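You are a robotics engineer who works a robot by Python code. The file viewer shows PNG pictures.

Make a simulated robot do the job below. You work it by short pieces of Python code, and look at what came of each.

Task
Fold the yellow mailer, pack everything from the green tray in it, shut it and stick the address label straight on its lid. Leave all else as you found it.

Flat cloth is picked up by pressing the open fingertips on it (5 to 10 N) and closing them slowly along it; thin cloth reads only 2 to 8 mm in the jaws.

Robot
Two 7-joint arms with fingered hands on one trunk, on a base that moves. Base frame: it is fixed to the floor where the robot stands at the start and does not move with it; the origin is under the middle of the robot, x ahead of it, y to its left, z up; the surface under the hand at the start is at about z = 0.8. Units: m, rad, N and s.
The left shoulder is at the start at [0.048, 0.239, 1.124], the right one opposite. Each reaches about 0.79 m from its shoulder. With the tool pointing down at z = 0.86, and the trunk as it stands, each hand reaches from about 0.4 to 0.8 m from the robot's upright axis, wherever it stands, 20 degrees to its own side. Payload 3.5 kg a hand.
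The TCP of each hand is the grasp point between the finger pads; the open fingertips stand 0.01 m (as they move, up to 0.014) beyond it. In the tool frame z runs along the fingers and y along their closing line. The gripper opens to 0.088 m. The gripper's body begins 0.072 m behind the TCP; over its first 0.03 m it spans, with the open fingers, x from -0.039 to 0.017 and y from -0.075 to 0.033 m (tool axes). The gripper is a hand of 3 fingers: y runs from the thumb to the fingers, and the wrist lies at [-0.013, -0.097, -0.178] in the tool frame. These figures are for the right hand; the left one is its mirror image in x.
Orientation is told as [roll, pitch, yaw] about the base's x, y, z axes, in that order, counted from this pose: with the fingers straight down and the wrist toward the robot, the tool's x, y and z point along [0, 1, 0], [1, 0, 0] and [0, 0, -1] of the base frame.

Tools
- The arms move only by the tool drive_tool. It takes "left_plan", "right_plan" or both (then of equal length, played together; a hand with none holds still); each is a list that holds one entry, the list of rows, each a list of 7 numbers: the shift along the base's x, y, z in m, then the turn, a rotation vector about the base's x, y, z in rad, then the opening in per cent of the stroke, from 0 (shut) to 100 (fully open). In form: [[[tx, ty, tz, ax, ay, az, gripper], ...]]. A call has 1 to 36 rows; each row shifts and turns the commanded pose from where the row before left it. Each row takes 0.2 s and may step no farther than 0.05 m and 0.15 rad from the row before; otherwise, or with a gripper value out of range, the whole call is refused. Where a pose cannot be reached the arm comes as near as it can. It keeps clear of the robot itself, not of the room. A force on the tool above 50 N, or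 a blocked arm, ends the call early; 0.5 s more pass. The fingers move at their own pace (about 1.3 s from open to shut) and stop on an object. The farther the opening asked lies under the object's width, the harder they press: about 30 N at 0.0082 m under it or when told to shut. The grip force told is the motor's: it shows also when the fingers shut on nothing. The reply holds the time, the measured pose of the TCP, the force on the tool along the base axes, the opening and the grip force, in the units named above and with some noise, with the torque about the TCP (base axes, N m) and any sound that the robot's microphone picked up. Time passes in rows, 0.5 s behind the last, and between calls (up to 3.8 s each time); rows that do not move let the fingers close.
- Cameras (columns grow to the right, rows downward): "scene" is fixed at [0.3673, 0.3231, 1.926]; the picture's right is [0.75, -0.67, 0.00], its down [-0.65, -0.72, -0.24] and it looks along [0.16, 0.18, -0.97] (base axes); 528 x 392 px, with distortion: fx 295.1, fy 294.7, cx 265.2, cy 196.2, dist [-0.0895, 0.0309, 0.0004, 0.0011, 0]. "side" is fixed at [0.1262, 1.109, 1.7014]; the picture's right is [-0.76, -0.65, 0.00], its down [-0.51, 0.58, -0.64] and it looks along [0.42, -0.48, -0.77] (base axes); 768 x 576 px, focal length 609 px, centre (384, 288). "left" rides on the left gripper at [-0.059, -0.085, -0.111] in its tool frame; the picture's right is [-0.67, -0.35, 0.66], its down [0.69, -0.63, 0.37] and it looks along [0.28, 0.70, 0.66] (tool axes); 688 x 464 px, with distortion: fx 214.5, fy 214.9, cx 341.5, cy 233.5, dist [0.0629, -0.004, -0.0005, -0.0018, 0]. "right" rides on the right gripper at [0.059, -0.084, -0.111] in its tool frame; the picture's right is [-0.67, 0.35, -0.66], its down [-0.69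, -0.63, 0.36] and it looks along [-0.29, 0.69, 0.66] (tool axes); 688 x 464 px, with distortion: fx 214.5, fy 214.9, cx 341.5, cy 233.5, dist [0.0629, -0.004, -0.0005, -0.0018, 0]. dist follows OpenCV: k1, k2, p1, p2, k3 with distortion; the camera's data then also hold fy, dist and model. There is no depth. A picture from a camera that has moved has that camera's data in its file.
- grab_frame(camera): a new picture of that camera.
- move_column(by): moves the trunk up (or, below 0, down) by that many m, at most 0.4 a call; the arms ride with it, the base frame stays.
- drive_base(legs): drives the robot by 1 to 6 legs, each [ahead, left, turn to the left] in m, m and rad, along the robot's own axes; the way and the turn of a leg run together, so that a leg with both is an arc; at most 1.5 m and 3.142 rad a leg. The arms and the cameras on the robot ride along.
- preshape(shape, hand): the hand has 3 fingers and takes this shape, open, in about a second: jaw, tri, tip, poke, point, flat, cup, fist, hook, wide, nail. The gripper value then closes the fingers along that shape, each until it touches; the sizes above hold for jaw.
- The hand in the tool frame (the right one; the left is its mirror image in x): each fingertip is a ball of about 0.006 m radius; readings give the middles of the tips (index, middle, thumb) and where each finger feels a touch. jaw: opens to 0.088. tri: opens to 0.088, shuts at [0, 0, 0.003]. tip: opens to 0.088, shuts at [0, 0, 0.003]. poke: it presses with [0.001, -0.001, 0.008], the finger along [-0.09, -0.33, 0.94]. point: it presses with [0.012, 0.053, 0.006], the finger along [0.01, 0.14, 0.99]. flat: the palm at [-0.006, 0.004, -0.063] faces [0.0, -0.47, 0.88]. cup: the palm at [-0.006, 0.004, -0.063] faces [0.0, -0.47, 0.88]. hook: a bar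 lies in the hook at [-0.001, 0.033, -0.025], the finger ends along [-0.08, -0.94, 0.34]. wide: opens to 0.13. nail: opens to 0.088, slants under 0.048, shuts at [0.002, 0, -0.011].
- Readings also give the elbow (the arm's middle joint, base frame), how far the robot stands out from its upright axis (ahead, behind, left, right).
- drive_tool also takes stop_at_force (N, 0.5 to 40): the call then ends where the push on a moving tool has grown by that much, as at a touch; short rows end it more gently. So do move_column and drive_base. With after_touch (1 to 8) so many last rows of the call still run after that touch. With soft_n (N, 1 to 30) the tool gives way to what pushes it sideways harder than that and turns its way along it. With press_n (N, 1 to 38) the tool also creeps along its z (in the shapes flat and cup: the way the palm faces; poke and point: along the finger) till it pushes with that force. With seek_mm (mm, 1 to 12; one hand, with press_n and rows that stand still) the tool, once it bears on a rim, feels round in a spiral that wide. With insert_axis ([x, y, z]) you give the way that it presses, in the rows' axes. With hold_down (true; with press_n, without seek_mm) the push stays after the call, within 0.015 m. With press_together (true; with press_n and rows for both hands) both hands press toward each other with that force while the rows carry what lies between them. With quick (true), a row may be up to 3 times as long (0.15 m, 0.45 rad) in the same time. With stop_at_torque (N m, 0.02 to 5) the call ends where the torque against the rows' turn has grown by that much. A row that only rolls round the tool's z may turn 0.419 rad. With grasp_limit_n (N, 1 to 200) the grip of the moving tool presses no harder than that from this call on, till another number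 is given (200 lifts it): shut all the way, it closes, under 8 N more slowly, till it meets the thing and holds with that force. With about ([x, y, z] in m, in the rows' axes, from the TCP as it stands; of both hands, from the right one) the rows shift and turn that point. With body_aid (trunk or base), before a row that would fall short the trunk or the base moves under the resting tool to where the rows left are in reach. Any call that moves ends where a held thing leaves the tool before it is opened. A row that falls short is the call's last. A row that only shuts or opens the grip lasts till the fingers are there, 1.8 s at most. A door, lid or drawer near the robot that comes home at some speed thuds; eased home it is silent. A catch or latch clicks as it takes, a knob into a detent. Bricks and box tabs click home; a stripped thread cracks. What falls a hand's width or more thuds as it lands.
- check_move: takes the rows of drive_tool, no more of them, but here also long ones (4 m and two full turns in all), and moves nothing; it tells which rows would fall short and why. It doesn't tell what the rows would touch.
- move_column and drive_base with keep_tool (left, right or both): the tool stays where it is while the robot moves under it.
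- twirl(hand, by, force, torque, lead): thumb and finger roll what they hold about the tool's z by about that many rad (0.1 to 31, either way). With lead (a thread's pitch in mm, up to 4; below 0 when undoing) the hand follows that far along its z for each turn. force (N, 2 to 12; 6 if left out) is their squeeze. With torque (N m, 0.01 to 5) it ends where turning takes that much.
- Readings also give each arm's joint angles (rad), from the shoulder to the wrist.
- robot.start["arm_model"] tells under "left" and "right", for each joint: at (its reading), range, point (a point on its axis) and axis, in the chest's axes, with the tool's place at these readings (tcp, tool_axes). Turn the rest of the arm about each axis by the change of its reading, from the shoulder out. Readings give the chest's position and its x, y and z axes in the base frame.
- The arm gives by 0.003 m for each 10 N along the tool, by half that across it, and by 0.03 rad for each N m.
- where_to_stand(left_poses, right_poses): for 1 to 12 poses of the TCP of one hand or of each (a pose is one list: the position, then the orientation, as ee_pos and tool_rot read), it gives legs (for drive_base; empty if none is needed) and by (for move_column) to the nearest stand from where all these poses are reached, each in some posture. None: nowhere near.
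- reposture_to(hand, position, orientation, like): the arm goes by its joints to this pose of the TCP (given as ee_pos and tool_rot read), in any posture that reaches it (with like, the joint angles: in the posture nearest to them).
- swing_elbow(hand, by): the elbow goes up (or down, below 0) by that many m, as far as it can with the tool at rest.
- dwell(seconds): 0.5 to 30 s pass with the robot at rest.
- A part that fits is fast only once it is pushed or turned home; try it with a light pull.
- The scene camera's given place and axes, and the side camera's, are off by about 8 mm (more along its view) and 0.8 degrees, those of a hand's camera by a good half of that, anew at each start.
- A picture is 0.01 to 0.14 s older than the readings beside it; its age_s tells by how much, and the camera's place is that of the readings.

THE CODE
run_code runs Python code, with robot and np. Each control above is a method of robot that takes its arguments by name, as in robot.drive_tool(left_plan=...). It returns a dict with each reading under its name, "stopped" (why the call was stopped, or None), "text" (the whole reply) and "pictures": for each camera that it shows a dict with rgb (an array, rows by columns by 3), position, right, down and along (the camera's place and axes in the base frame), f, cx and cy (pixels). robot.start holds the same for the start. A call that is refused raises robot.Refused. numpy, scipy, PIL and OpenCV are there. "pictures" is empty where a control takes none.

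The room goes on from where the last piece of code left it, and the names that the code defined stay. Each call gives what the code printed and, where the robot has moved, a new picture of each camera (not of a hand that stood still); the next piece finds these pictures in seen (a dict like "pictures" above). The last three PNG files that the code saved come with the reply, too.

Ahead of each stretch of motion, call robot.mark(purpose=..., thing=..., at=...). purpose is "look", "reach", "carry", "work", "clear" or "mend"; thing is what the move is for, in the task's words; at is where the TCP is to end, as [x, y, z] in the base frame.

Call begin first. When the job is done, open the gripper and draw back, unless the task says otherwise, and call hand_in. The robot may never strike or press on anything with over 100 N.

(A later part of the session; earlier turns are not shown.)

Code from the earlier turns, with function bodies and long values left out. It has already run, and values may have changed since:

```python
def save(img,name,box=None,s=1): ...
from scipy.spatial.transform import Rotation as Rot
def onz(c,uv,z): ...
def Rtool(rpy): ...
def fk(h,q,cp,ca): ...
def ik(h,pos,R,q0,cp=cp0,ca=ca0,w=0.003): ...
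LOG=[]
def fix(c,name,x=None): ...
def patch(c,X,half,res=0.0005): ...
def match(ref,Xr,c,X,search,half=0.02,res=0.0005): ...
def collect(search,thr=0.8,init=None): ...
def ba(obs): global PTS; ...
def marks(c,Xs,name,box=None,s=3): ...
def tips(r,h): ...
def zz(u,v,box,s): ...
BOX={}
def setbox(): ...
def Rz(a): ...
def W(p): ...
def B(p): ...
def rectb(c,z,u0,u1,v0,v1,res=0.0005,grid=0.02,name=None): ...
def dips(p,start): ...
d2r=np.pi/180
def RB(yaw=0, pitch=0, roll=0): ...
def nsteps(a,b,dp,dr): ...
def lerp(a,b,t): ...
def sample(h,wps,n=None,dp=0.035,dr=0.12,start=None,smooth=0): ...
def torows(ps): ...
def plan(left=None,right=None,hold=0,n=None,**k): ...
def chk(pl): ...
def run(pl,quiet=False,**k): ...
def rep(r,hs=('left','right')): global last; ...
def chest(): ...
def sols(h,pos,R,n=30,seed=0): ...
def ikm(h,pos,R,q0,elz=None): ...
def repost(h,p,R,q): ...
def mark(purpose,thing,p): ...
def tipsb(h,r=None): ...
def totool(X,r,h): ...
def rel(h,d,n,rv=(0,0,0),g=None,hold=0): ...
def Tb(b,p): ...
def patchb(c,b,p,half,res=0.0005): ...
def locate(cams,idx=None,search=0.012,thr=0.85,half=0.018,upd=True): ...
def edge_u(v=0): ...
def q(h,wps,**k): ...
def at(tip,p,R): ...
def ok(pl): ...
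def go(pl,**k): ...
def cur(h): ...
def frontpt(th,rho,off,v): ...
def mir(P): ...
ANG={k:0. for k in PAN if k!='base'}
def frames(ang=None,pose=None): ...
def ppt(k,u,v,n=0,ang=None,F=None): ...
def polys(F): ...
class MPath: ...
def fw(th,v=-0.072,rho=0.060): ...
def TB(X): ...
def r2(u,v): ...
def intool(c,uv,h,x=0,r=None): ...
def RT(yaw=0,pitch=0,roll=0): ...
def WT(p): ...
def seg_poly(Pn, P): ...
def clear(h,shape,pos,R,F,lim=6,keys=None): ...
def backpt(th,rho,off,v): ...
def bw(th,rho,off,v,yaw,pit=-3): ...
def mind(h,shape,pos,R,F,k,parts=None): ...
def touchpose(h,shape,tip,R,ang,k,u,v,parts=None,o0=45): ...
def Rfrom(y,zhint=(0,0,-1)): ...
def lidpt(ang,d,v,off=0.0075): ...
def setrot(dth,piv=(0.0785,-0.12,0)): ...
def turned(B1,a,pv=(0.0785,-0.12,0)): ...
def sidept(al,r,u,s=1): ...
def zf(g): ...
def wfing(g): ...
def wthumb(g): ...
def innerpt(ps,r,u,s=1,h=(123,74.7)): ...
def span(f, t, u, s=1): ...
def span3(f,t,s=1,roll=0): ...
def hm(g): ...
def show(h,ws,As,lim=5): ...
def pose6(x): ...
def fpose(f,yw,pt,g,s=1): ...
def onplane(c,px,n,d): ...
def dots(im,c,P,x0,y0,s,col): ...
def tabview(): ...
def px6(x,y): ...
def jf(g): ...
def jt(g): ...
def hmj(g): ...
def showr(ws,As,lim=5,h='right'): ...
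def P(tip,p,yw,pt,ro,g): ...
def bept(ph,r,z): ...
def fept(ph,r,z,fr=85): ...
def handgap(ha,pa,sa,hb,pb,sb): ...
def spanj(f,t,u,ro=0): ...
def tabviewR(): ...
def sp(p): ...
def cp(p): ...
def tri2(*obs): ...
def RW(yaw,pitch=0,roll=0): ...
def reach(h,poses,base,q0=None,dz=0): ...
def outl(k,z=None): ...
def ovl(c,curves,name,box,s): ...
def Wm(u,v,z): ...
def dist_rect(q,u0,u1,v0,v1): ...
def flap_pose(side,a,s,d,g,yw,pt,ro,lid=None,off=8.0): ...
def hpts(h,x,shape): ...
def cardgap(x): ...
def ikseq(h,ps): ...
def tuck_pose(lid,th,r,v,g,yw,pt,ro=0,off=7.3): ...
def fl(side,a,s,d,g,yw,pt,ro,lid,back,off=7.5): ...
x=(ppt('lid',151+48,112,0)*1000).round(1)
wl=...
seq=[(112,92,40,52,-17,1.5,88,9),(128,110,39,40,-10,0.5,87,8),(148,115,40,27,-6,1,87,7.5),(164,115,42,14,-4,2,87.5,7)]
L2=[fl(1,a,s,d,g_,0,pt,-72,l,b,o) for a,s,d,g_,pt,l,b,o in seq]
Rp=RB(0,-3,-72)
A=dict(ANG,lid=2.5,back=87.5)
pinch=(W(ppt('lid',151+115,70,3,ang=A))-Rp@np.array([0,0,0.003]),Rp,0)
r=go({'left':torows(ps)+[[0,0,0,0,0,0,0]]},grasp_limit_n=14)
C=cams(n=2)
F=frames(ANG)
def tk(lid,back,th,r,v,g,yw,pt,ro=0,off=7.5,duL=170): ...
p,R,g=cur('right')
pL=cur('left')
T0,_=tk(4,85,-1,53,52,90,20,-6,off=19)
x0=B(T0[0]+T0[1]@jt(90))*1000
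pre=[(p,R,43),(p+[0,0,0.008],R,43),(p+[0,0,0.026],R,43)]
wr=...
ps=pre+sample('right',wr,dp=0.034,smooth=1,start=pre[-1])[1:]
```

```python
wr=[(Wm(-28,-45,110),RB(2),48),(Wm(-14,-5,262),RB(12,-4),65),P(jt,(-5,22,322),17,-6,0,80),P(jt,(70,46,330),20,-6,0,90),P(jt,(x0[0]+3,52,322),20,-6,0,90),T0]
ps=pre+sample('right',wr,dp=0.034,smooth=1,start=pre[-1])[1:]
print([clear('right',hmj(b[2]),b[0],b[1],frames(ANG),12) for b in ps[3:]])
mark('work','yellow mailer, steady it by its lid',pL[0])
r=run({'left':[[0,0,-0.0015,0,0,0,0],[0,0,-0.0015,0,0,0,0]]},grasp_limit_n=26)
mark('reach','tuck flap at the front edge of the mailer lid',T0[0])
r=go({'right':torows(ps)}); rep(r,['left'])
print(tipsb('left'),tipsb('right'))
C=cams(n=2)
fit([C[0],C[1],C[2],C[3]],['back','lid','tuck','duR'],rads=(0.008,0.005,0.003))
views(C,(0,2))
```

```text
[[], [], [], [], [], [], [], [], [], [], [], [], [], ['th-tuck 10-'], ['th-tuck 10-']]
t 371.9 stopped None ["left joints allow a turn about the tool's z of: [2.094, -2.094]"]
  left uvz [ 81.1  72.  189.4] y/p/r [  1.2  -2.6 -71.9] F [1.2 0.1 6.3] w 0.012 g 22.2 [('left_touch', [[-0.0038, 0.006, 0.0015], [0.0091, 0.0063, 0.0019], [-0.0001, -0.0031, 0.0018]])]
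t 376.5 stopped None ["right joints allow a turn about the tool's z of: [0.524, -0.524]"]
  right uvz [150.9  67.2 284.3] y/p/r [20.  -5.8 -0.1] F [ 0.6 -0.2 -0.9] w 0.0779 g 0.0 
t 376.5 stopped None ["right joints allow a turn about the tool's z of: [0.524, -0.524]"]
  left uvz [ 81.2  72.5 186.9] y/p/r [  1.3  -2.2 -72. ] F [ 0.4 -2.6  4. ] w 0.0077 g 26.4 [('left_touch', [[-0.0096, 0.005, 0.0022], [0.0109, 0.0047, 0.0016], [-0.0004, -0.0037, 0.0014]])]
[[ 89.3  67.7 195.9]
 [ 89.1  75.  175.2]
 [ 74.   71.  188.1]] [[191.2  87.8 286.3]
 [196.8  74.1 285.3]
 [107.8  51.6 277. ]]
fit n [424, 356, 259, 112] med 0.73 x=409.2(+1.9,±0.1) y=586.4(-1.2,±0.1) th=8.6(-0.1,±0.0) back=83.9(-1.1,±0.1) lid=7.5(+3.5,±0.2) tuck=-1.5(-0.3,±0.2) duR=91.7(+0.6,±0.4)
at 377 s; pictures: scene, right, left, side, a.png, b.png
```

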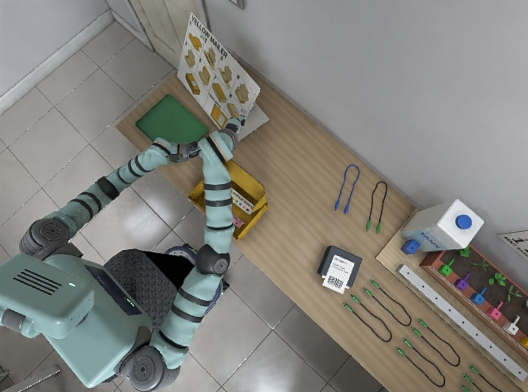

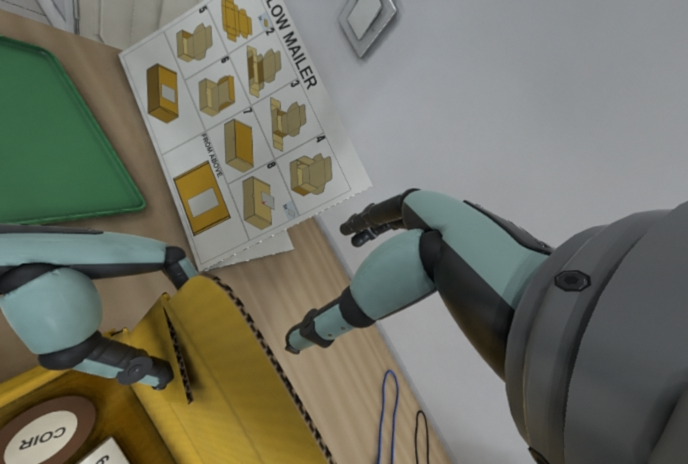

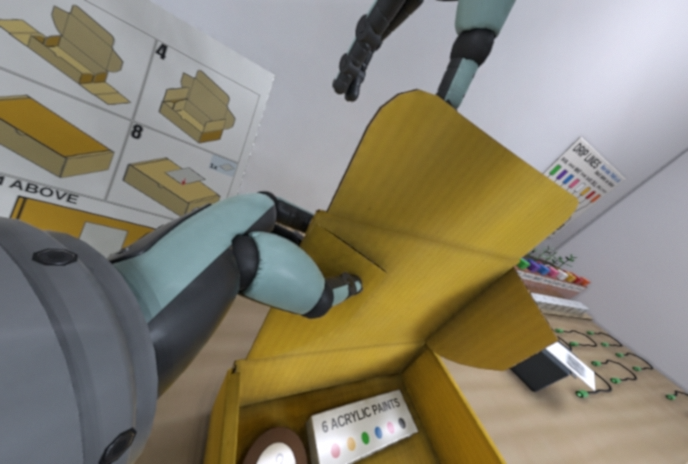

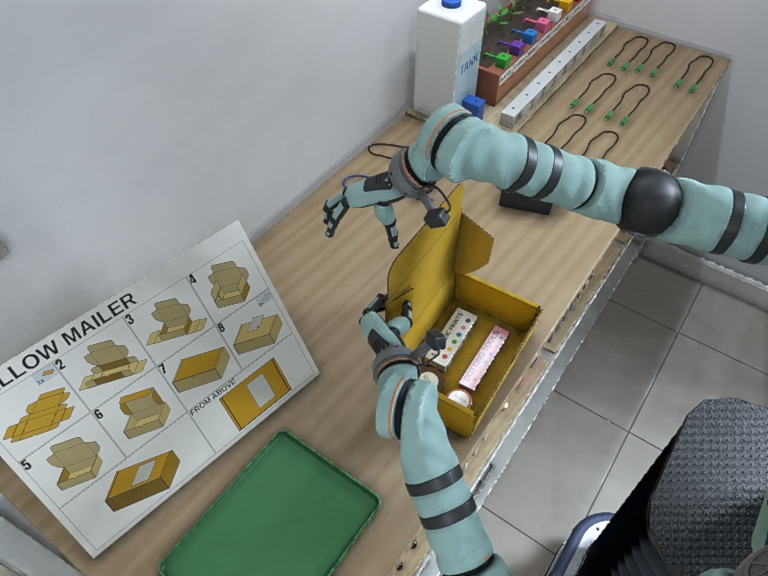

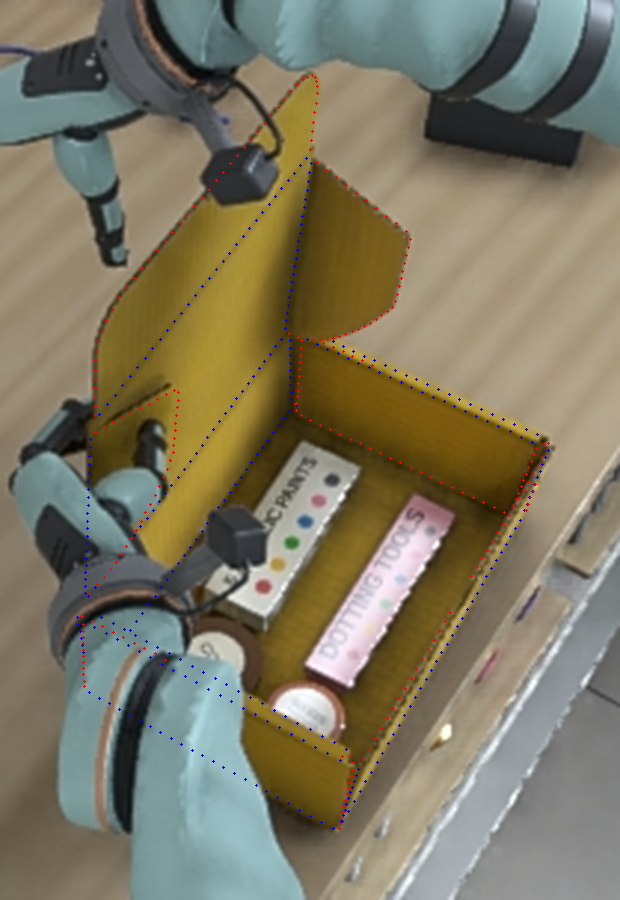

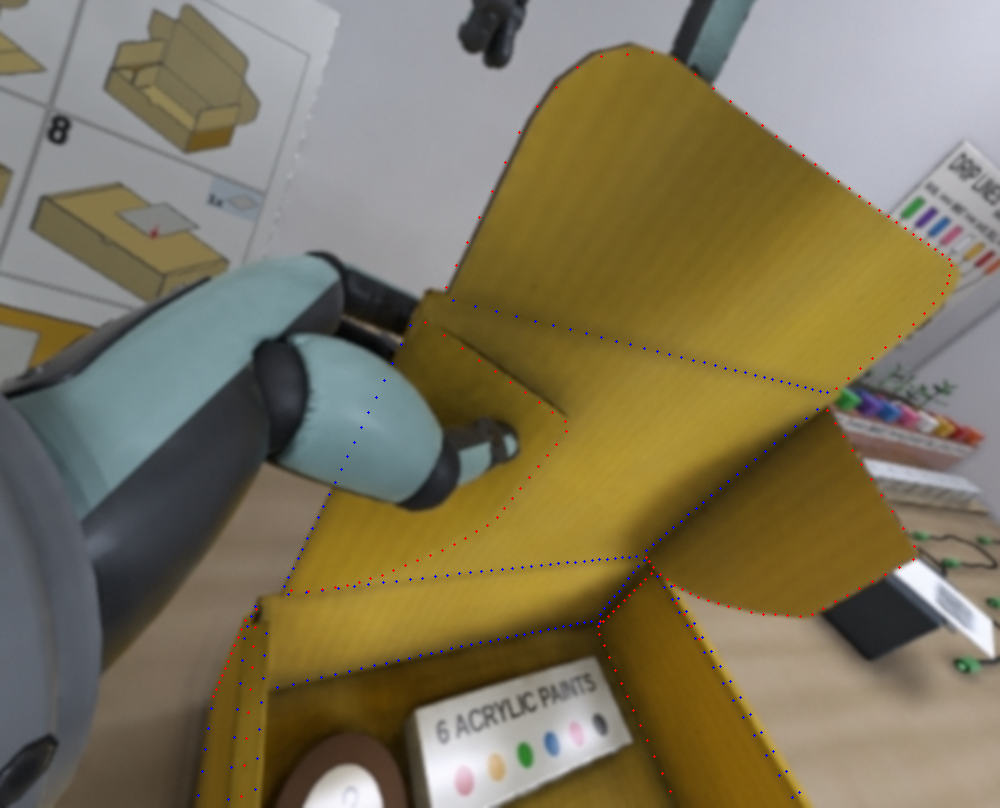

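```python
LT=[tk(7.5,84,-1,53,52,90,20,-6,off=10),tk(10,84,14,53,52,90,20,-8,off=9.5),tk(11,84,40,53,52,90,20,-12,off=9)]
ps=sample('right',[x[0] for x in LT],dp=0.009)
n=len(ps)-1
rl=[[0,0,-0.00125,0,0,0,0]]*2+[[0.]*7]*(n-2)
mark('work','tuck flap of the mailer lid, fold it forward',LT[-1][0][0])
r=go({'left':rl,'right':torows(ps)})
print(tipsb('left'),tipsb('right'))
C=cams(n=2)
ANG.update(tuck=35,lid=12)
fit([C[0],C[1],C[2],C[3]],['back','lid','tuck','duR'],rads=(0.016,0.012,0.008,0.005,0.003))
views(C,(0,2))
F=frames(ANG); print((((B(tips(last,'right'))-F['tuck'][1])@F['tuck'][0])*1000).round(1)-[306,0,0])
```

```text
t 378.6 stopped None ["left joints allow a turn about the tool's z of: [2.094, -2.094]", "right joints allow a turn about the tool's z of: [1.222, -1.396]"]
  left uvz [ 77.8  74.2 182.5] y/p/r [  1.6  -2.  -72. ] F [-5.3 -1.   3.4] w 0.0076 g 26.1 [('left_touch', [[-0.0024, 0.0017, 0.0009], [0.0089, 0.0065, 0.0022], [0.0035, -0.0065, 0.0022]])]
  right uvz [ 83.1  66.1 284.1] y/p/r [ 20.3 -12.    0.2] F [ 3.9  0.4 -0.2] w 0.0759 g 0.1 [('right_touch', [None, None, [0.0044, -0.0525, 0.007]])]
[[ 82.   71.9 186.5]
 [ 86.9  74.9 174.6]
 [ 69.9  74.  176.9]] [[122.9  86.6 290.9]
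 [128.6  72.9 290. ]
 [ 39.1  50.9 273.3]]
fit n [220, 180, 182, 98] med 1.02 x=415.0(+5.8,±0.2) y=591.1(+4.6,±0.1) th=9.9(+1.3,±0.1) back=95.7(+11.8,±0.2) lid=-4.6(-16.6,±0.2) tuck=45.0(+10.0,±0.2) duR=90.0(-1.8,±0.8)
[[  7.1  80.3 -79.4]
 [  2.6  66.5 -82.5]
 [ 55.8  46.5  -8. ]]
at 379 s; pictures: scene, right, left, side, a.png, b.png
```

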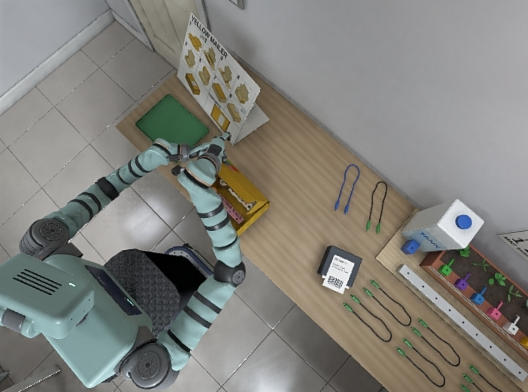

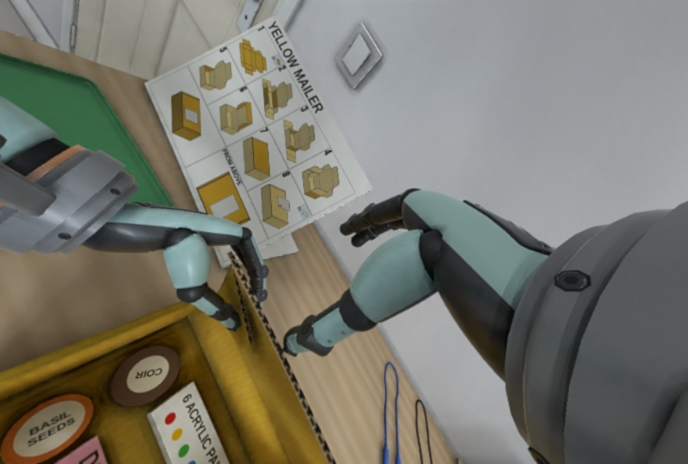

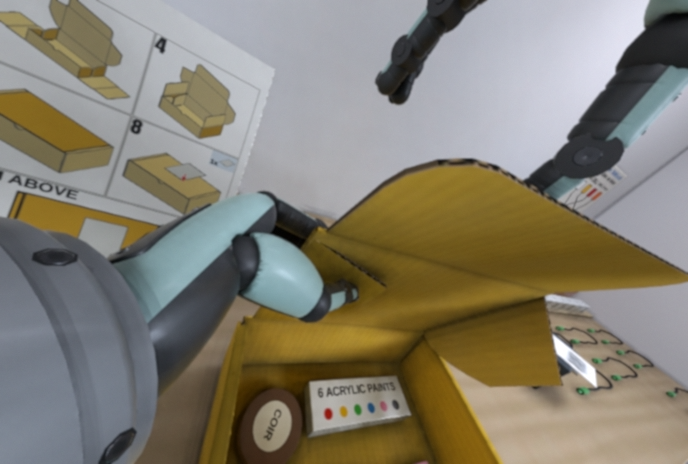

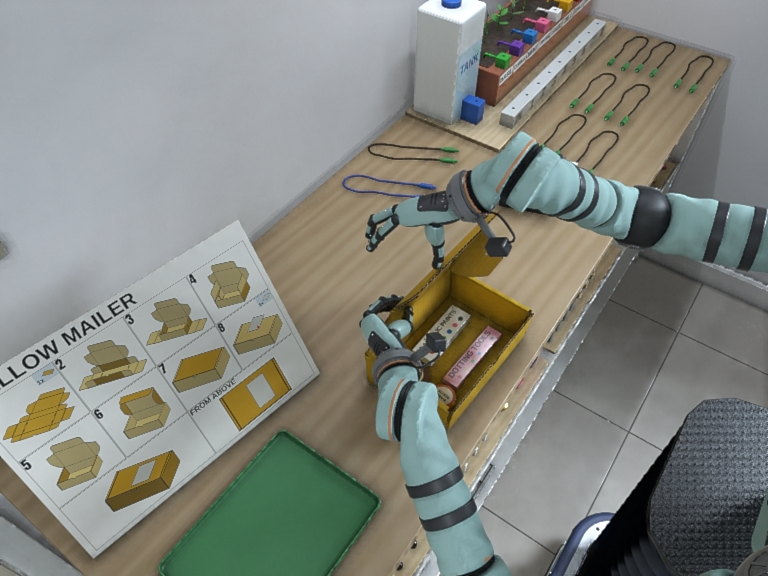

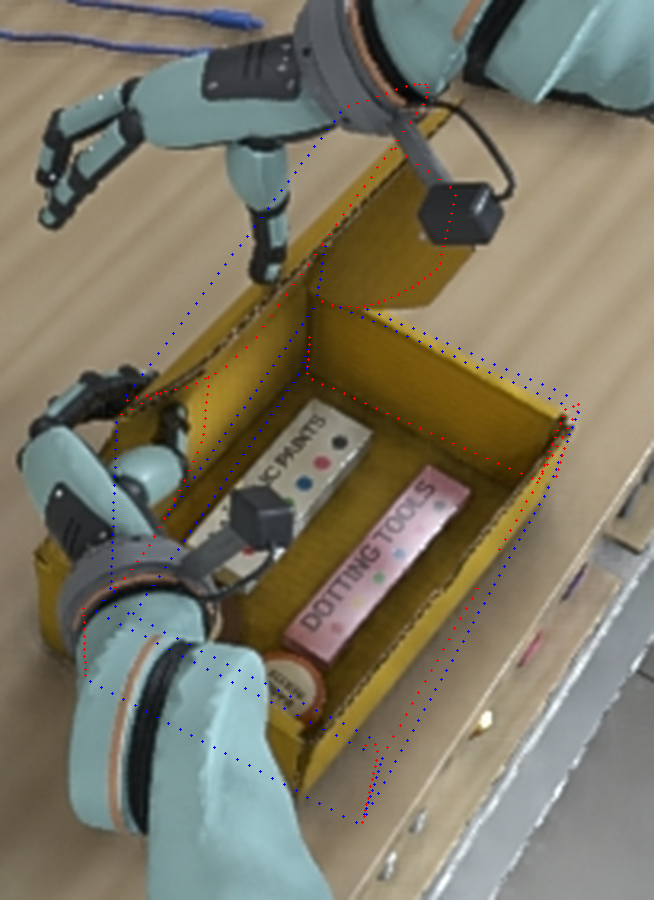

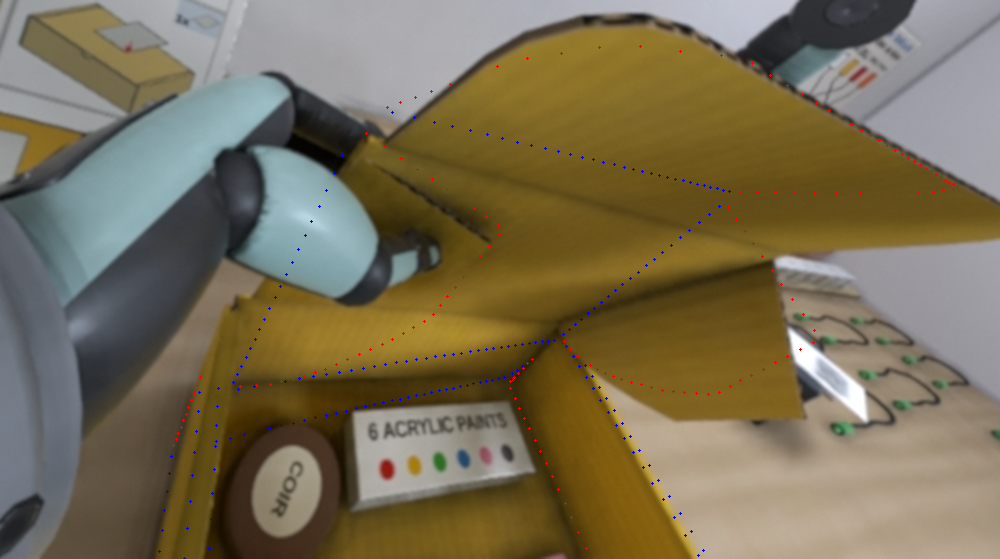

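```python
save(C[0]['rgb'],'a.png',box=(350,200,560,450),s=4.5)
save(C[1]['rgb'],'b.png',box=(180,140,290,250),s=8)
a=onz(C[0],np.array([532,314.5]),0.874)[0]; b=onz(C[0],np.array([446.5,413]),0.874)[0]
d=b-a; th=np.arctan2(-d[0],d[1]); print(a,b,np.linalg.norm(d),np.degrees(th))
c=(a+b)/2+Rz(th)@np.array([0.082,0,0]); print(c)
BOX['c'][:2]=c[:2]; BOX['th']=th
ANG.update(back=85,lid=20,tuck=12,duR=92)
fit([C[0],C[1],C[2],C[3]],['back','lid','tuck','duR'],rads=(0.016,0.012,0.008,0.005,0.003))
views(C,(0,2))
F=frames(ANG); print((((B(tips(last,'right'))-F['tuck'][1])@F['tuck'][0])*1000).round(1)-[306,0,0]); print((((B(tips(last,'left'))-F['lid'][1])@F['lid'][0])*1000).round(1)-[151,0,0])
rep(last)
```

```text
[0.3495 0.4761 0.874 ] [0.3463 0.7184 0.874 ] 0.24232965867264347 0.744711155751593
[0.4299 0.5983 0.874 ]
fit n [365, 242, 291, 163] med 0.76 x=430.8(+1.0,±0.1) y=597.2(-1.1,±0.1) th=2.0(+1.3,±0.0) back=83.1(-1.9,±0.2) lid=26.9(+6.9,±0.2) tuck=13.1(+1.1,±0.3) duR=90.2(-1.8,±0.4)
[[ 29.3  90.2 -86.2]
 [ 24.5  77.2 -91.7]
 [ 57.8  45.1 -10.2]]
[[118.3  70.9  -4.8]
 [105.6  74.4  -5. ]
 [113.5  71.6   9.9]]
t 378.6 stopped None ["left joints allow a turn about the tool's z of: [2.094, -2.094]", "right joints allow a turn about the tool's z of: [1.222, -1.396]"]
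  left uvz [ 46.7  72.6 182.5] y/p/r [  8.1  -2.  -72. ] F [-5.2 -1.6  3.4] w 0.0076 g 26.1 [('left_touch', [[-0.0024, 0.0017, 0.0009], [0.0089, 0.0065, 0.0022], [0.0035, -0.0065, 0.0022]])]
  right uvz [ 53.   65.2 284.1] y/p/r [ 26.8 -12.    0.2] F [ 3.8  0.9 -0.2] w 0.0759 g 0.1 [('right_touch', [None, None, [0.0044, -0.0525, 0.007]])]
at 379 s; pictures: a.png, b.png
```

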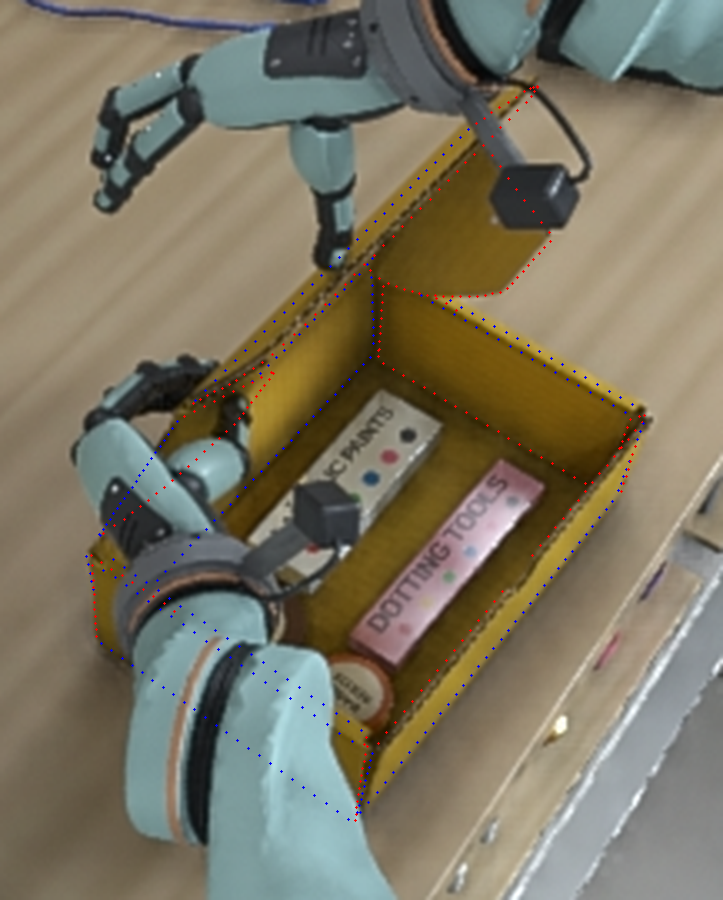

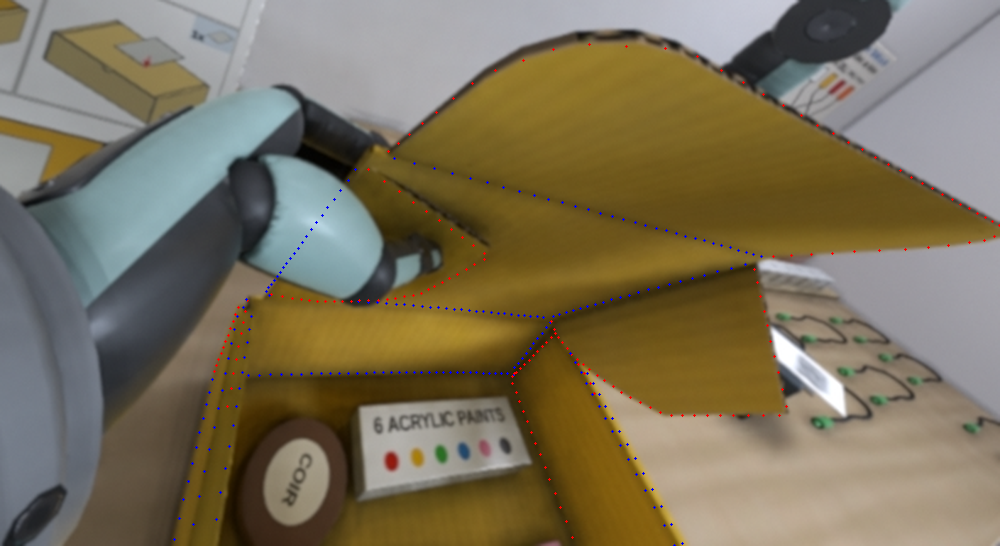

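```python
for L_ in LOG[-4:]:
    print(L_['time_s'],[(h,(np.array(L_[h+'_contact_force'])@Rz(BOX['th'])).round(1),(np.array(L_[h+'_wrist_torque'])@Rz(BOX['th'])).round(3)) for h in ('left','right')])
print(np.round(last['left_joint angles'],2),np.round(last['right_joint angles'],2))
print(last['left_fingertips'])
print(last['text'][:1500])
```

```text
376.5 [('left', array([ 0.7, -2.5,  4. ]), array([-0.05 ,  0.012, -0.02 ])), ('right', array([ 0.6, -0.1, -0.9]), array([-0.04 ,  0.001,  0.01 ]))]
376.5 [('left', array([ 0.7, -2.5,  4. ]), array([-0.05 ,  0.012, -0.02 ])), ('right', array([ 0.6, -0.1, -0.9]), array([-0.04 ,  0.001,  0.01 ]))]
378.6 [('left', array([-5.2, -1.6,  3.4]), array([-0.029,  0.021, -0.1  ])), ('right', array([ 3.8,  0.9, -0.2]), array([-0.  , -0.01,  0.05]))]
378.6 [('left', array([-5.2, -1.6,  3.4]), array([-0.029,  0.021, -0.1  ])), ('right', array([ 3.8,  0.9, -0.2]), array([-0.  , -0.01,  0.05]))]
[ 0.72  0.48 -0.2   1.72  1.27 -0.94  1.29] [ 1.51  0.23 -0.51  1.38  1.13 -1.86  1.15]
[[-0.0045, 0.0041, 0.0012], [0.0077, 0.0091, 0.0023], [0.0053, -0.0079, 0.0014]]
time_s: 378.6
left_ee_pos: [0.475, 0.6714, 0.9825]
left_tool_rot: [-1.256, -0.011, 0.211]
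left_contact_force: [-5.1, -1.8, 3.4]
left_wrist_torque: [-0.03, 0.02, -0.1]
left_gripper_width: 0.0076
left_finger_force: 26.1
left_shape: wide
left_fingertips: [[-0.0045, 0.0041, 0.0012], [0.0077, 0.0091, 0.0023], [0.0053, -0.0079, 0.0014]]
left_touch: [[-0.0024, 0.0017, 0.0009], [0.0089, 0.0065, 0.0022], [0.0035, -0.0065, 0.0022]]
left_joint angles: [0.719, 0.483, -0.202, 1.717, 1.267, -0.944, 1.292]
left_elbow: [0.096, 0.9081, 0.9057]
right_ee_pos: [0.4815, 0.6642, 1.0841]
right_tool_rot: [0.003, -0.21, 0.503]
right_contact_force: [3.8, 1.0, -0.2]
right_wrist_torque: [0.0, -0.01, 0.05]
right_gripper_width: 0.0759
right_finger_force: 0.1
right_shape: jaw
right_fingertips: [[0.0055, 0.0449, 0.0026], [-0.0093, 0.0453, 0.0036], [0.001, -0.0478, 0.0009]]
right_touch: [-, -, [0.0044, -0.0525, 0.007]]
right_joint angles: [1.506, 0.232, -0.51, 1.381, 1.129, -1.857, 1.152]
right_elbow: [0.2692, 0.3724, 1.073]
left joints allow a turn about the tool's z of: [2.094, -2.094]
right joints allow a turn about the tool's z of: [1.222, -1.396]
trunk travel left (down, up): [-0.202, 0.253]
robot x, y, heading: [-0.1236, 0.5361, 0.092]
stands out: [0.676, 0.246, 0.419, 0.303]
chest position: [-0.1017, 0.5419, 1.1218]
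chest axes: [[0.9805, 0.0933, -0.1729], [-0.0948, 0.9955, -0.0006], [0.1721, 0.017, 0.9849]]
at 379 s; pictures: none, as the robot has not moved
```

```python
pL,RL,_=cur('left'); F=frames(dict(ANG,duL=174))
Rm=Rtool(last['left_tool_rot']); pm=np.array(last['left_ee_pos'])
tt=pm+Rm@np.array([0.003,-0.0079,0.0014])
def lidc(X): return (((B(X)-F['lid'][1])@F['lid'][0])*1000-[151,0,0]).round(1)
print(lidc(tt))
def strad(psi,g,dyaw=0):
    R=Rz(dyaw*d2r)@Rm@Rot.from_euler('z',psi*d2r).as_matrix()
    return (tt-R@(wthumb(g)+[0.002,0,0]),R,g)
for psi,g_ in ((0,3),(-15,8),(-30,16),(-42,28),(-50,36),(-56,36)):
    x=strad(psi,g_); hg=6+0.65*g_
    print(psi,g_,[lidc(x[0]+x[1]@np.array(t)/1000).tolist() for t in ((-5,hg,3),(9,hg,3))],clear('left',hm(g_),x[0],x[1],F,4))
    b=cur('right'); print('   ',handgap('left',x,hm(g_),'right',b,hmj(90)),cardgap(x))
print(ikseq('left',[strad(p_,30) for p_ in (0,-15,-30,-45,-56)]))
```

```text
[115.6  70.9   9.1]
0 3 [[116.3, 71.0, -8.3], [104.0, 75.3, -3.1]] ['idx2-lid 1-', 'mid2-lid -5-', 'mid2-duL -1+', 'th-lid -0+', 'th-duL -5-']
    (81, 'idx1-idx2') 151
-15 8 [[108.6, 74.2, -13.1], [97.9, 77.7, -4.8]] ['mid2-lid -3-', 'mid2-duL 1+', 'th-lid -1+', 'th-duL -5-']
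    (78, 'thenar-th') 146
-30 16 [[95.9, 79.1, -16.8], [87.5, 81.6, -5.8]] ['mid2-lid -2-', 'mid2-duL 1+', 'th-lid -1+', 'th-duL -5-']
    (76, 'thenar-th') 141
-42 28 [[78.2, 85.8, -18.7], [72.1, 87.4, -6.2]] ['mid2-lid -1-', 'mid2-duL 1+', 'thenar-lid 0+', 'thenar-duL 0-', 'th-lid -1+', 'th-duL -6-']
    (67, 'cam-idx1') 129
-50 36 [[65.7, 90.4, -16.2], [61.3, 91.3, -2.9]] ['mid2-lid -5-', 'mid2-duL -4+', 'thenar-lid -2+', 'thenar-duL -2-', 'th-lid -1+', 'th-duL -6-']
    (61, 'cam-idx2') 122
-56 36 [[63.4, 90.9, -10.4], [60.3, 91.3, 3.2]] ['idx2-lid 3-', 'idx2-duL 3+', 'mid2-lid -4+', 'mid2-duL -7-', 'thenar-lid -2+', 'thenar-duL -2-', 'th-lid -2+', 'th-duL -6-']
    (59, 'cam-idx2') 124
('0/0.9 0/0.9 0/0.9 0/0.8 0/0.6', array([ 0.96,  0.59, -0.33,  1.56,  1.56, -1.59,  2.43]))
at 379 s; pictures: none, as the robot has not moved
```

```python
wl=[strad(-7,7),strad(-15,11),strad(-23,15),strad(-30,19),strad(-37,24),strad(-43,29),strad(-48,31.5)]
ps=[cur('left')]+wl
mark('mend','mailer lid, brace it with thumb and fingers apart so that the tuck can fold',wl[-1][0])
r=go({'left':torows(ps)}); rep(r,['right'])
C=cams(n=2)
fit([C[0],C[1],C[2],C[3]],['back','lid','tuck','duR'],rads=(0.012,0.008,0.005,0.003))
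views(C,(0,3))
F=frames(ANG); print((((B(tips(last,'right'))-F['tuck'][1])@F['tuck'][0])*1000).round(1)-[306,0,0]); print(lidc(tips(last,'left')))
print((np.array(last['left_wrist_torque'])@Rz(BOX['th'])).round(3))
```

```text
t 380.4 stopped None ["left joints allow a turn about the tool's z of: [2.618, -1.222]"]
  left uvz [ 58.  82. 164.] y/p/r [ 84.3  65.9 -40.6] F [-0.9 -1.5  0.2] w 0.0437 g 0.0 [('left_touch', [None, [0.0121, 0.0273, 0.0032], [-0.0022, -0.0282, 0.0019]])]
t 380.4 stopped None ["left joints allow a turn about the tool's z of: [2.618, -1.222]"]
  right uvz [ 52.8  65.5 284.3] y/p/r [ 27.  -11.7   0.4] F [2.9 1.1 1.5] w 0.0715 g 0.1 [('right_touch', [None, None, [0.0047, -0.0455, 0.0088]])]
fit n [352, 244, 198, 179] med 0.69 x=432.7(+1.9,±0.1) y=597.4(+0.2,±0.1) th=2.7(+0.7,±0.0) back=86.5(+3.4,±0.2) lid=21.1(-5.8,±0.2) tuck=11.9(-1.2,±0.2) duR=91.4(+1.2,±0.5)
[[ 33.9  89.4 -80.4]
 [ 29.5  76.4 -86.1]
 [ 56.2  49.7  -8.3]]
[[ 71.5  87.  -17.9]
 [ 63.9  89.2  -7.6]
 [117.4  70.1   9.5]]
[ 0.084 -0.344 -0.11 ]
at 381 s; pictures: scene, right, left, side, a.png, b.png
```

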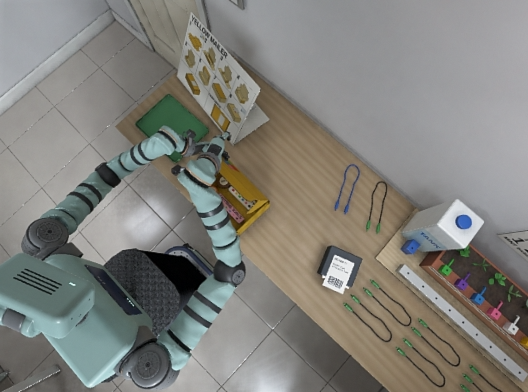

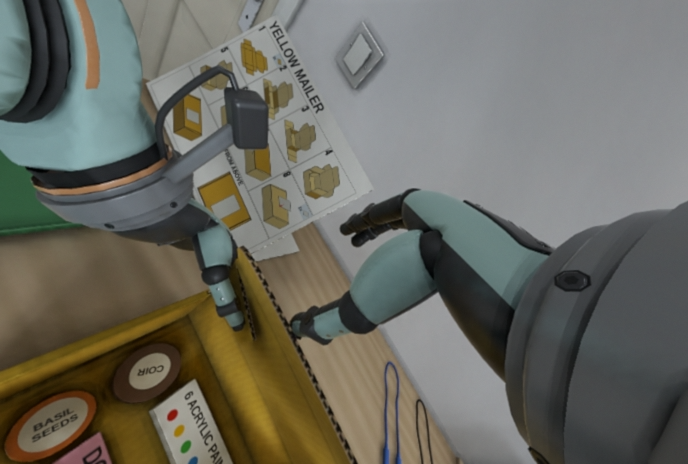

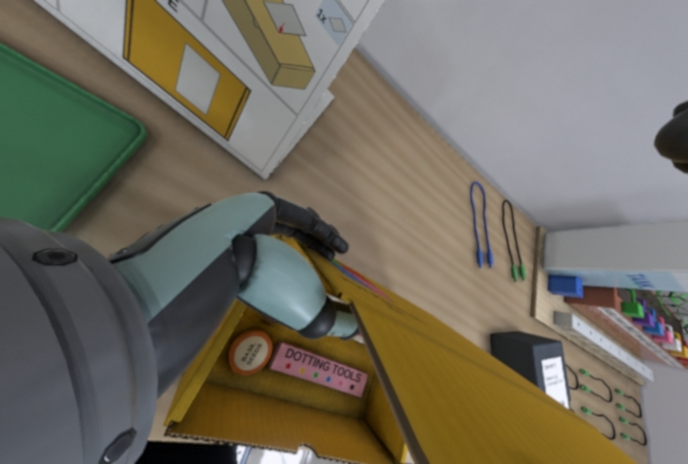

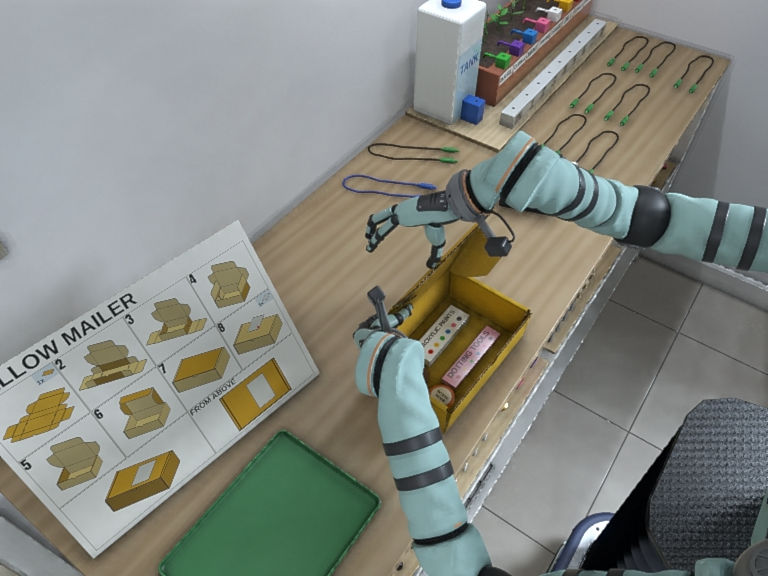

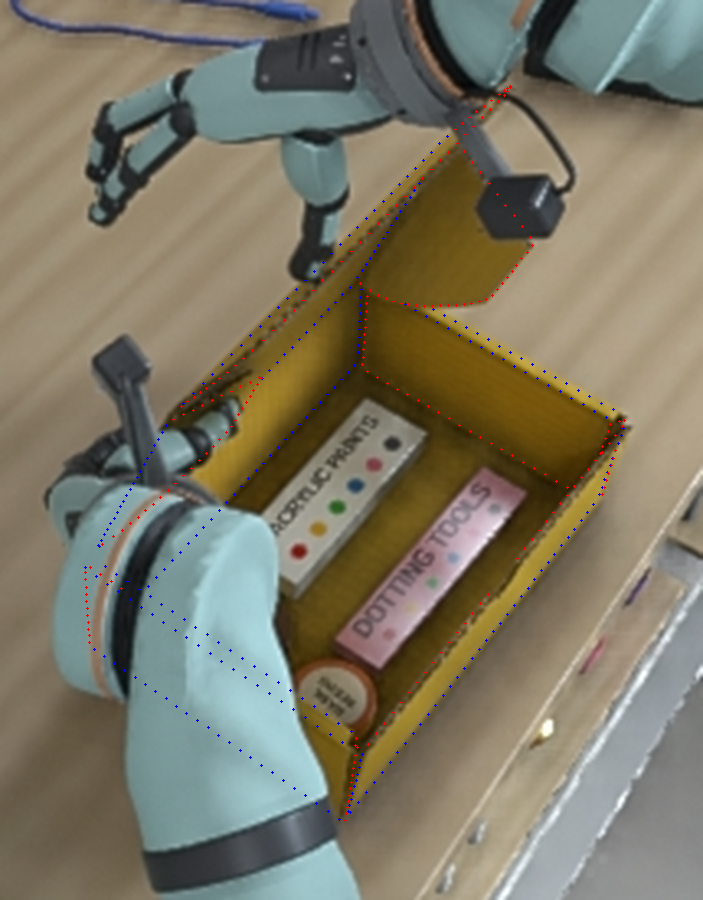

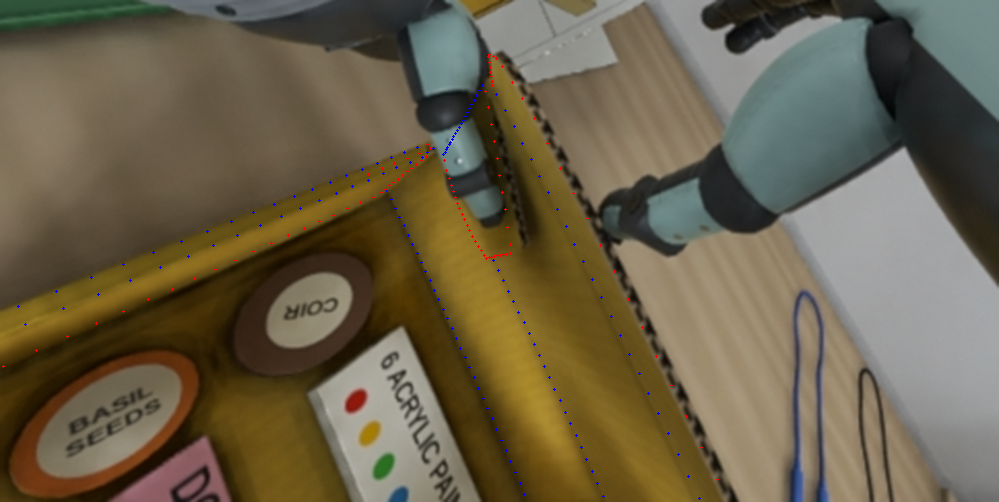

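```python
LT=[tk(21.5,86.5,th_,52,52,90,25,pt,off=o) for th_,pt,o in ((25,-12,4),(38,-13,4),(52,-14,5))]
for x,A in LT: print(handgap('left',cur('left'),hm(32),'right',x,hmj(90)))
showr([x[0] for x in LT],[x[1] for x in LT],8)
mark('work','tuck flap of the mailer lid, fold it forward',LT[-1][0][0])
r=go(plan(right=[x[0] for x in LT],dp=0.007)); rep(r,['left'])
C=cams(n=2)
ANG.update(tuck=45)
fit([C[0],C[1],C[2],C[3]],['back','lid','tuck','duR'],rads=(0.016,0.012,0.008,0.005,0.003))
views(C,(0,3))
F=frames(ANG); print((((B(tips(last,'right'))-F['tuck'][1])@F['tuck'][0])*1000).round(1)-[306,0,0]); print(lidc(tips(last,'left')))
print((np.array(last['left_wrist_torque'])@Rz(BOX['th'])).round(3))
```

```text
(51, 'cam-idx1')
(45, 'cam-idx1')
(43, 'cam-idx1')
[ 42.  71. 274.] [ 25. -12.   0.] 90 ['th-tuck -4-']
[ 34.  71. 267.] [ 25. -13.   0.] 90 ['th-tuck -4-']
[ 27.  70. 257.] [ 25. -14.   0.] 90 ['th-tuck -3-']
t 382.4 stopped None ["right joints allow a turn about the tool's z of: [1.222, -1.745]"]
  right uvz [ 26.7  70.5 261.8] y/p/r [ 24.8 -13.9  -0.3] F [ 2.9 -1.3  6.6] w 0.0685 g 0.0 [('right_touch', [None, None, [0.0023, -0.0402, 0.0093]])]
t 382.4 stopped None ["right joints allow a turn about the tool's z of: [1.222, -1.745]"]
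  left uvz [ 54.8  80.9 162.3] y/p/r [ 83.5  65.8 -40.7] F [-3.5  0.5 -0.2] w 0.0398 g 0.9 [('left_touch', [None, [0.0124, 0.0266, 0.0031], [0.0032, -0.0266, 0.0025]])]
fit n [241, 313, 158, 188] med 0.73 x=435.0(+2.3,±0.1) y=597.1(-0.2,±0.1) th=1.0(-1.7,±0.0) back=85.2(-1.4,±0.2) lid=27.6(+6.5,±0.2) tuck=32.4(-12.6,±0.3) duR=89.9(-1.5,±0.6)
[[  1.8  96.2 -63.6]
 [ -4.6  83.2 -67. ]
 [ 46.6  55.7  -8.2]]
[[ 73.   87.4 -15. ]
 [ 65.9  89.9  -3.7]
 [115.1  72.   13.3]]
[-0.057 -0.389 -0.06 ]
at 383 s; pictures: scene, right, left, side, a.png, b.png
```

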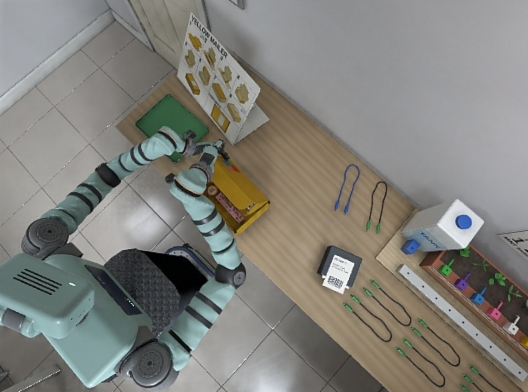

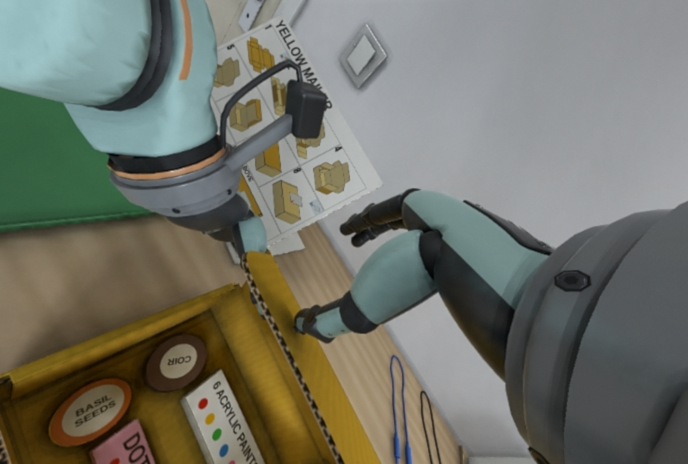

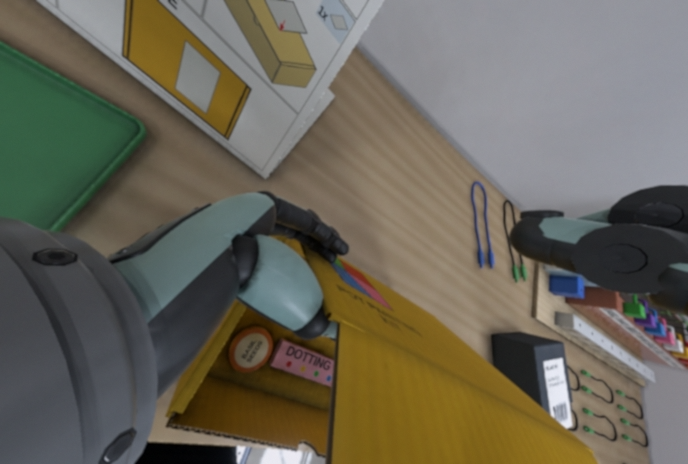

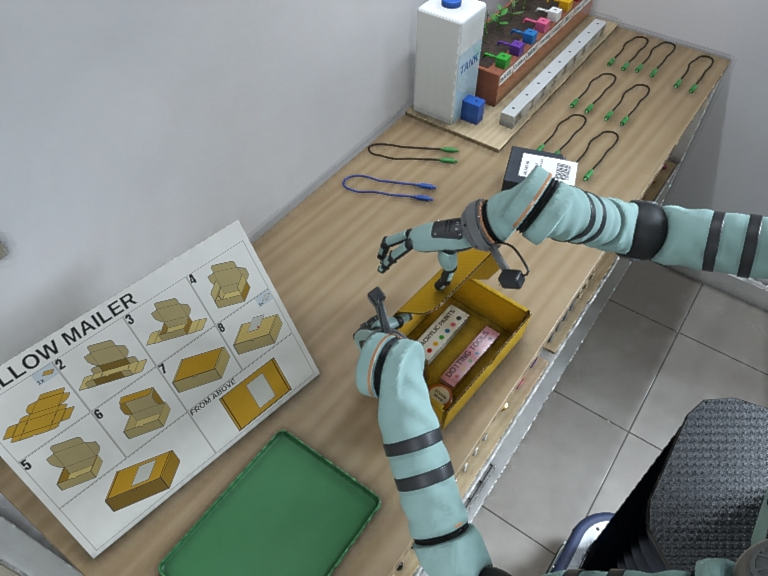

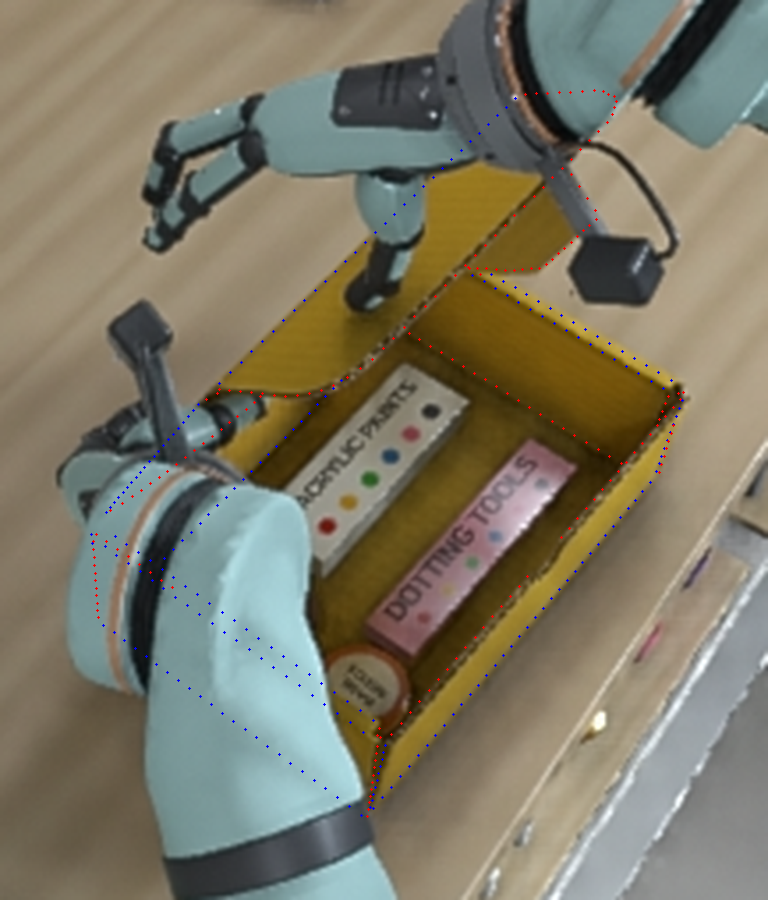

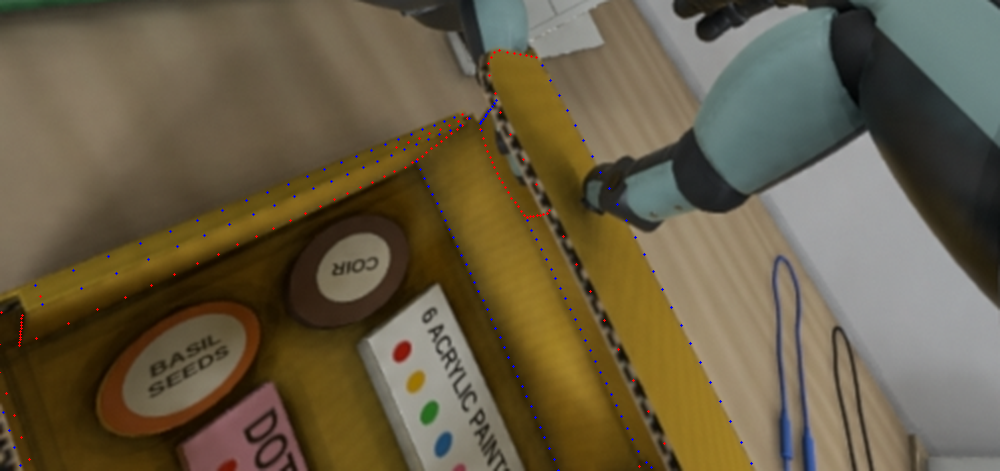

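```python
def tuckc(X): 
    F=frames(ANG); return (((B(X)-F['tuck'][1])@F['tuck'][0])*1000-[306,0,0]).round(1)
p,R,g=cur('right'); print(tuckc(p+R@jt(90)))
LT=[tk(27.6,85.2,th_,r_,55,90,24,pt,off=o) for th_,r_,pt,o in ((45,50,-15,1),(58,48,-16,2),(70,47,-17,3))]
for x,A in LT: print(handgap('left',cur('left'),hm(32),'right',x,hmj(90)),clear('left',hm(32),*cur('left')[:2],frames(dict(ANG,**A)),15,keys=['tuck']))
showr([x[0] for x in LT],[x[1] for x in LT],8)
r=go(plan(right=[x[0] for x in LT],dp=0.006)); rep(r,['left'])
C=cams(n=2)
ANG.update(tuck=68,lid=27)
fit([C[0],C[1],C[2],C[3]],['back','lid','tuck','duR'],rads=(0.016,0.012,0.008,0.005,0.003))
views(C,(0,3))
F=frames(ANG); print(tuckc(tips(last,'right'))); print(lidc(tips(last,'left')))
print((np.array(last['left_wrist_torque'])@Rz(BOX['th'])).round(3))
```

```text
[51.  52.3 -0.6]
(40, 'cam-idx1') ['thenar-tuck 5+', 'th-tuck 10+']
(41, 'cam-idx1') ['thenar-tuck 5+', 'th-tuck 10+']
(39, 'thenar-idx2') ['thenar-tuck 4+', 'th-tuck 9+']
[ 18.  73. 251.] [ 24. -15.   0.] 90 ['th-tuck -7-']
[ 17.  73. 241.] [ 24. -16.   0.] 90 ['th-tuck -6-']
[ 17.  72. 233.] [ 24. -17.   0.] 90 ['th-tuck -5-']
t 386.1 stopped None ["right joints allow a turn about the tool's z of: [1.047, -2.094]"]
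  right uvz [ 17.3  71.6 232.1] y/p/r [ 24.3 -16.7  -0.2] F [ 1.5 -0.8  6.2] w 0.0702 g 0.0 [('right_touch', [None, None, [-0.0016, -0.043, 0.0082]])]
t 386.1 stopped None ["right joints allow a turn about the tool's z of: [1.047, -2.094]"]
  left uvz [ 50.9  84.3 162.4] y/p/r [ 85.4  66.  -40.6] F [-1.8  0.7 -0.4] w 0.0397 g 0.6 [('left_touch', [None, [0.0116, 0.0283, 0.0025], [0.0042, -0.0248, 0.0033]])]
fit n [192, 311, 169, 152] med 0.78 x=434.4(-0.6,±0.1) y=597.6(+0.4,±0.1) th=0.9(-0.1,±0.1) back=84.6(-0.5,±0.2) lid=27.7(+0.7,±0.3) tuck=74.7(+6.7,±0.6) duR=90.1(+0.2,±0.6)
[[-31.9  94.2 -21.6]
 [-38.4  81.  -19.9]
 [ 42.1  56.9  -7. ]]
[[ 73.   88.5 -14.9]
 [ 65.4  91.5  -4.1]
 [114.   73.   13.5]]
[-0.025 -0.3   -0.09 ]
at 386 s; pictures: scene, right, side, a.png, b.png
```

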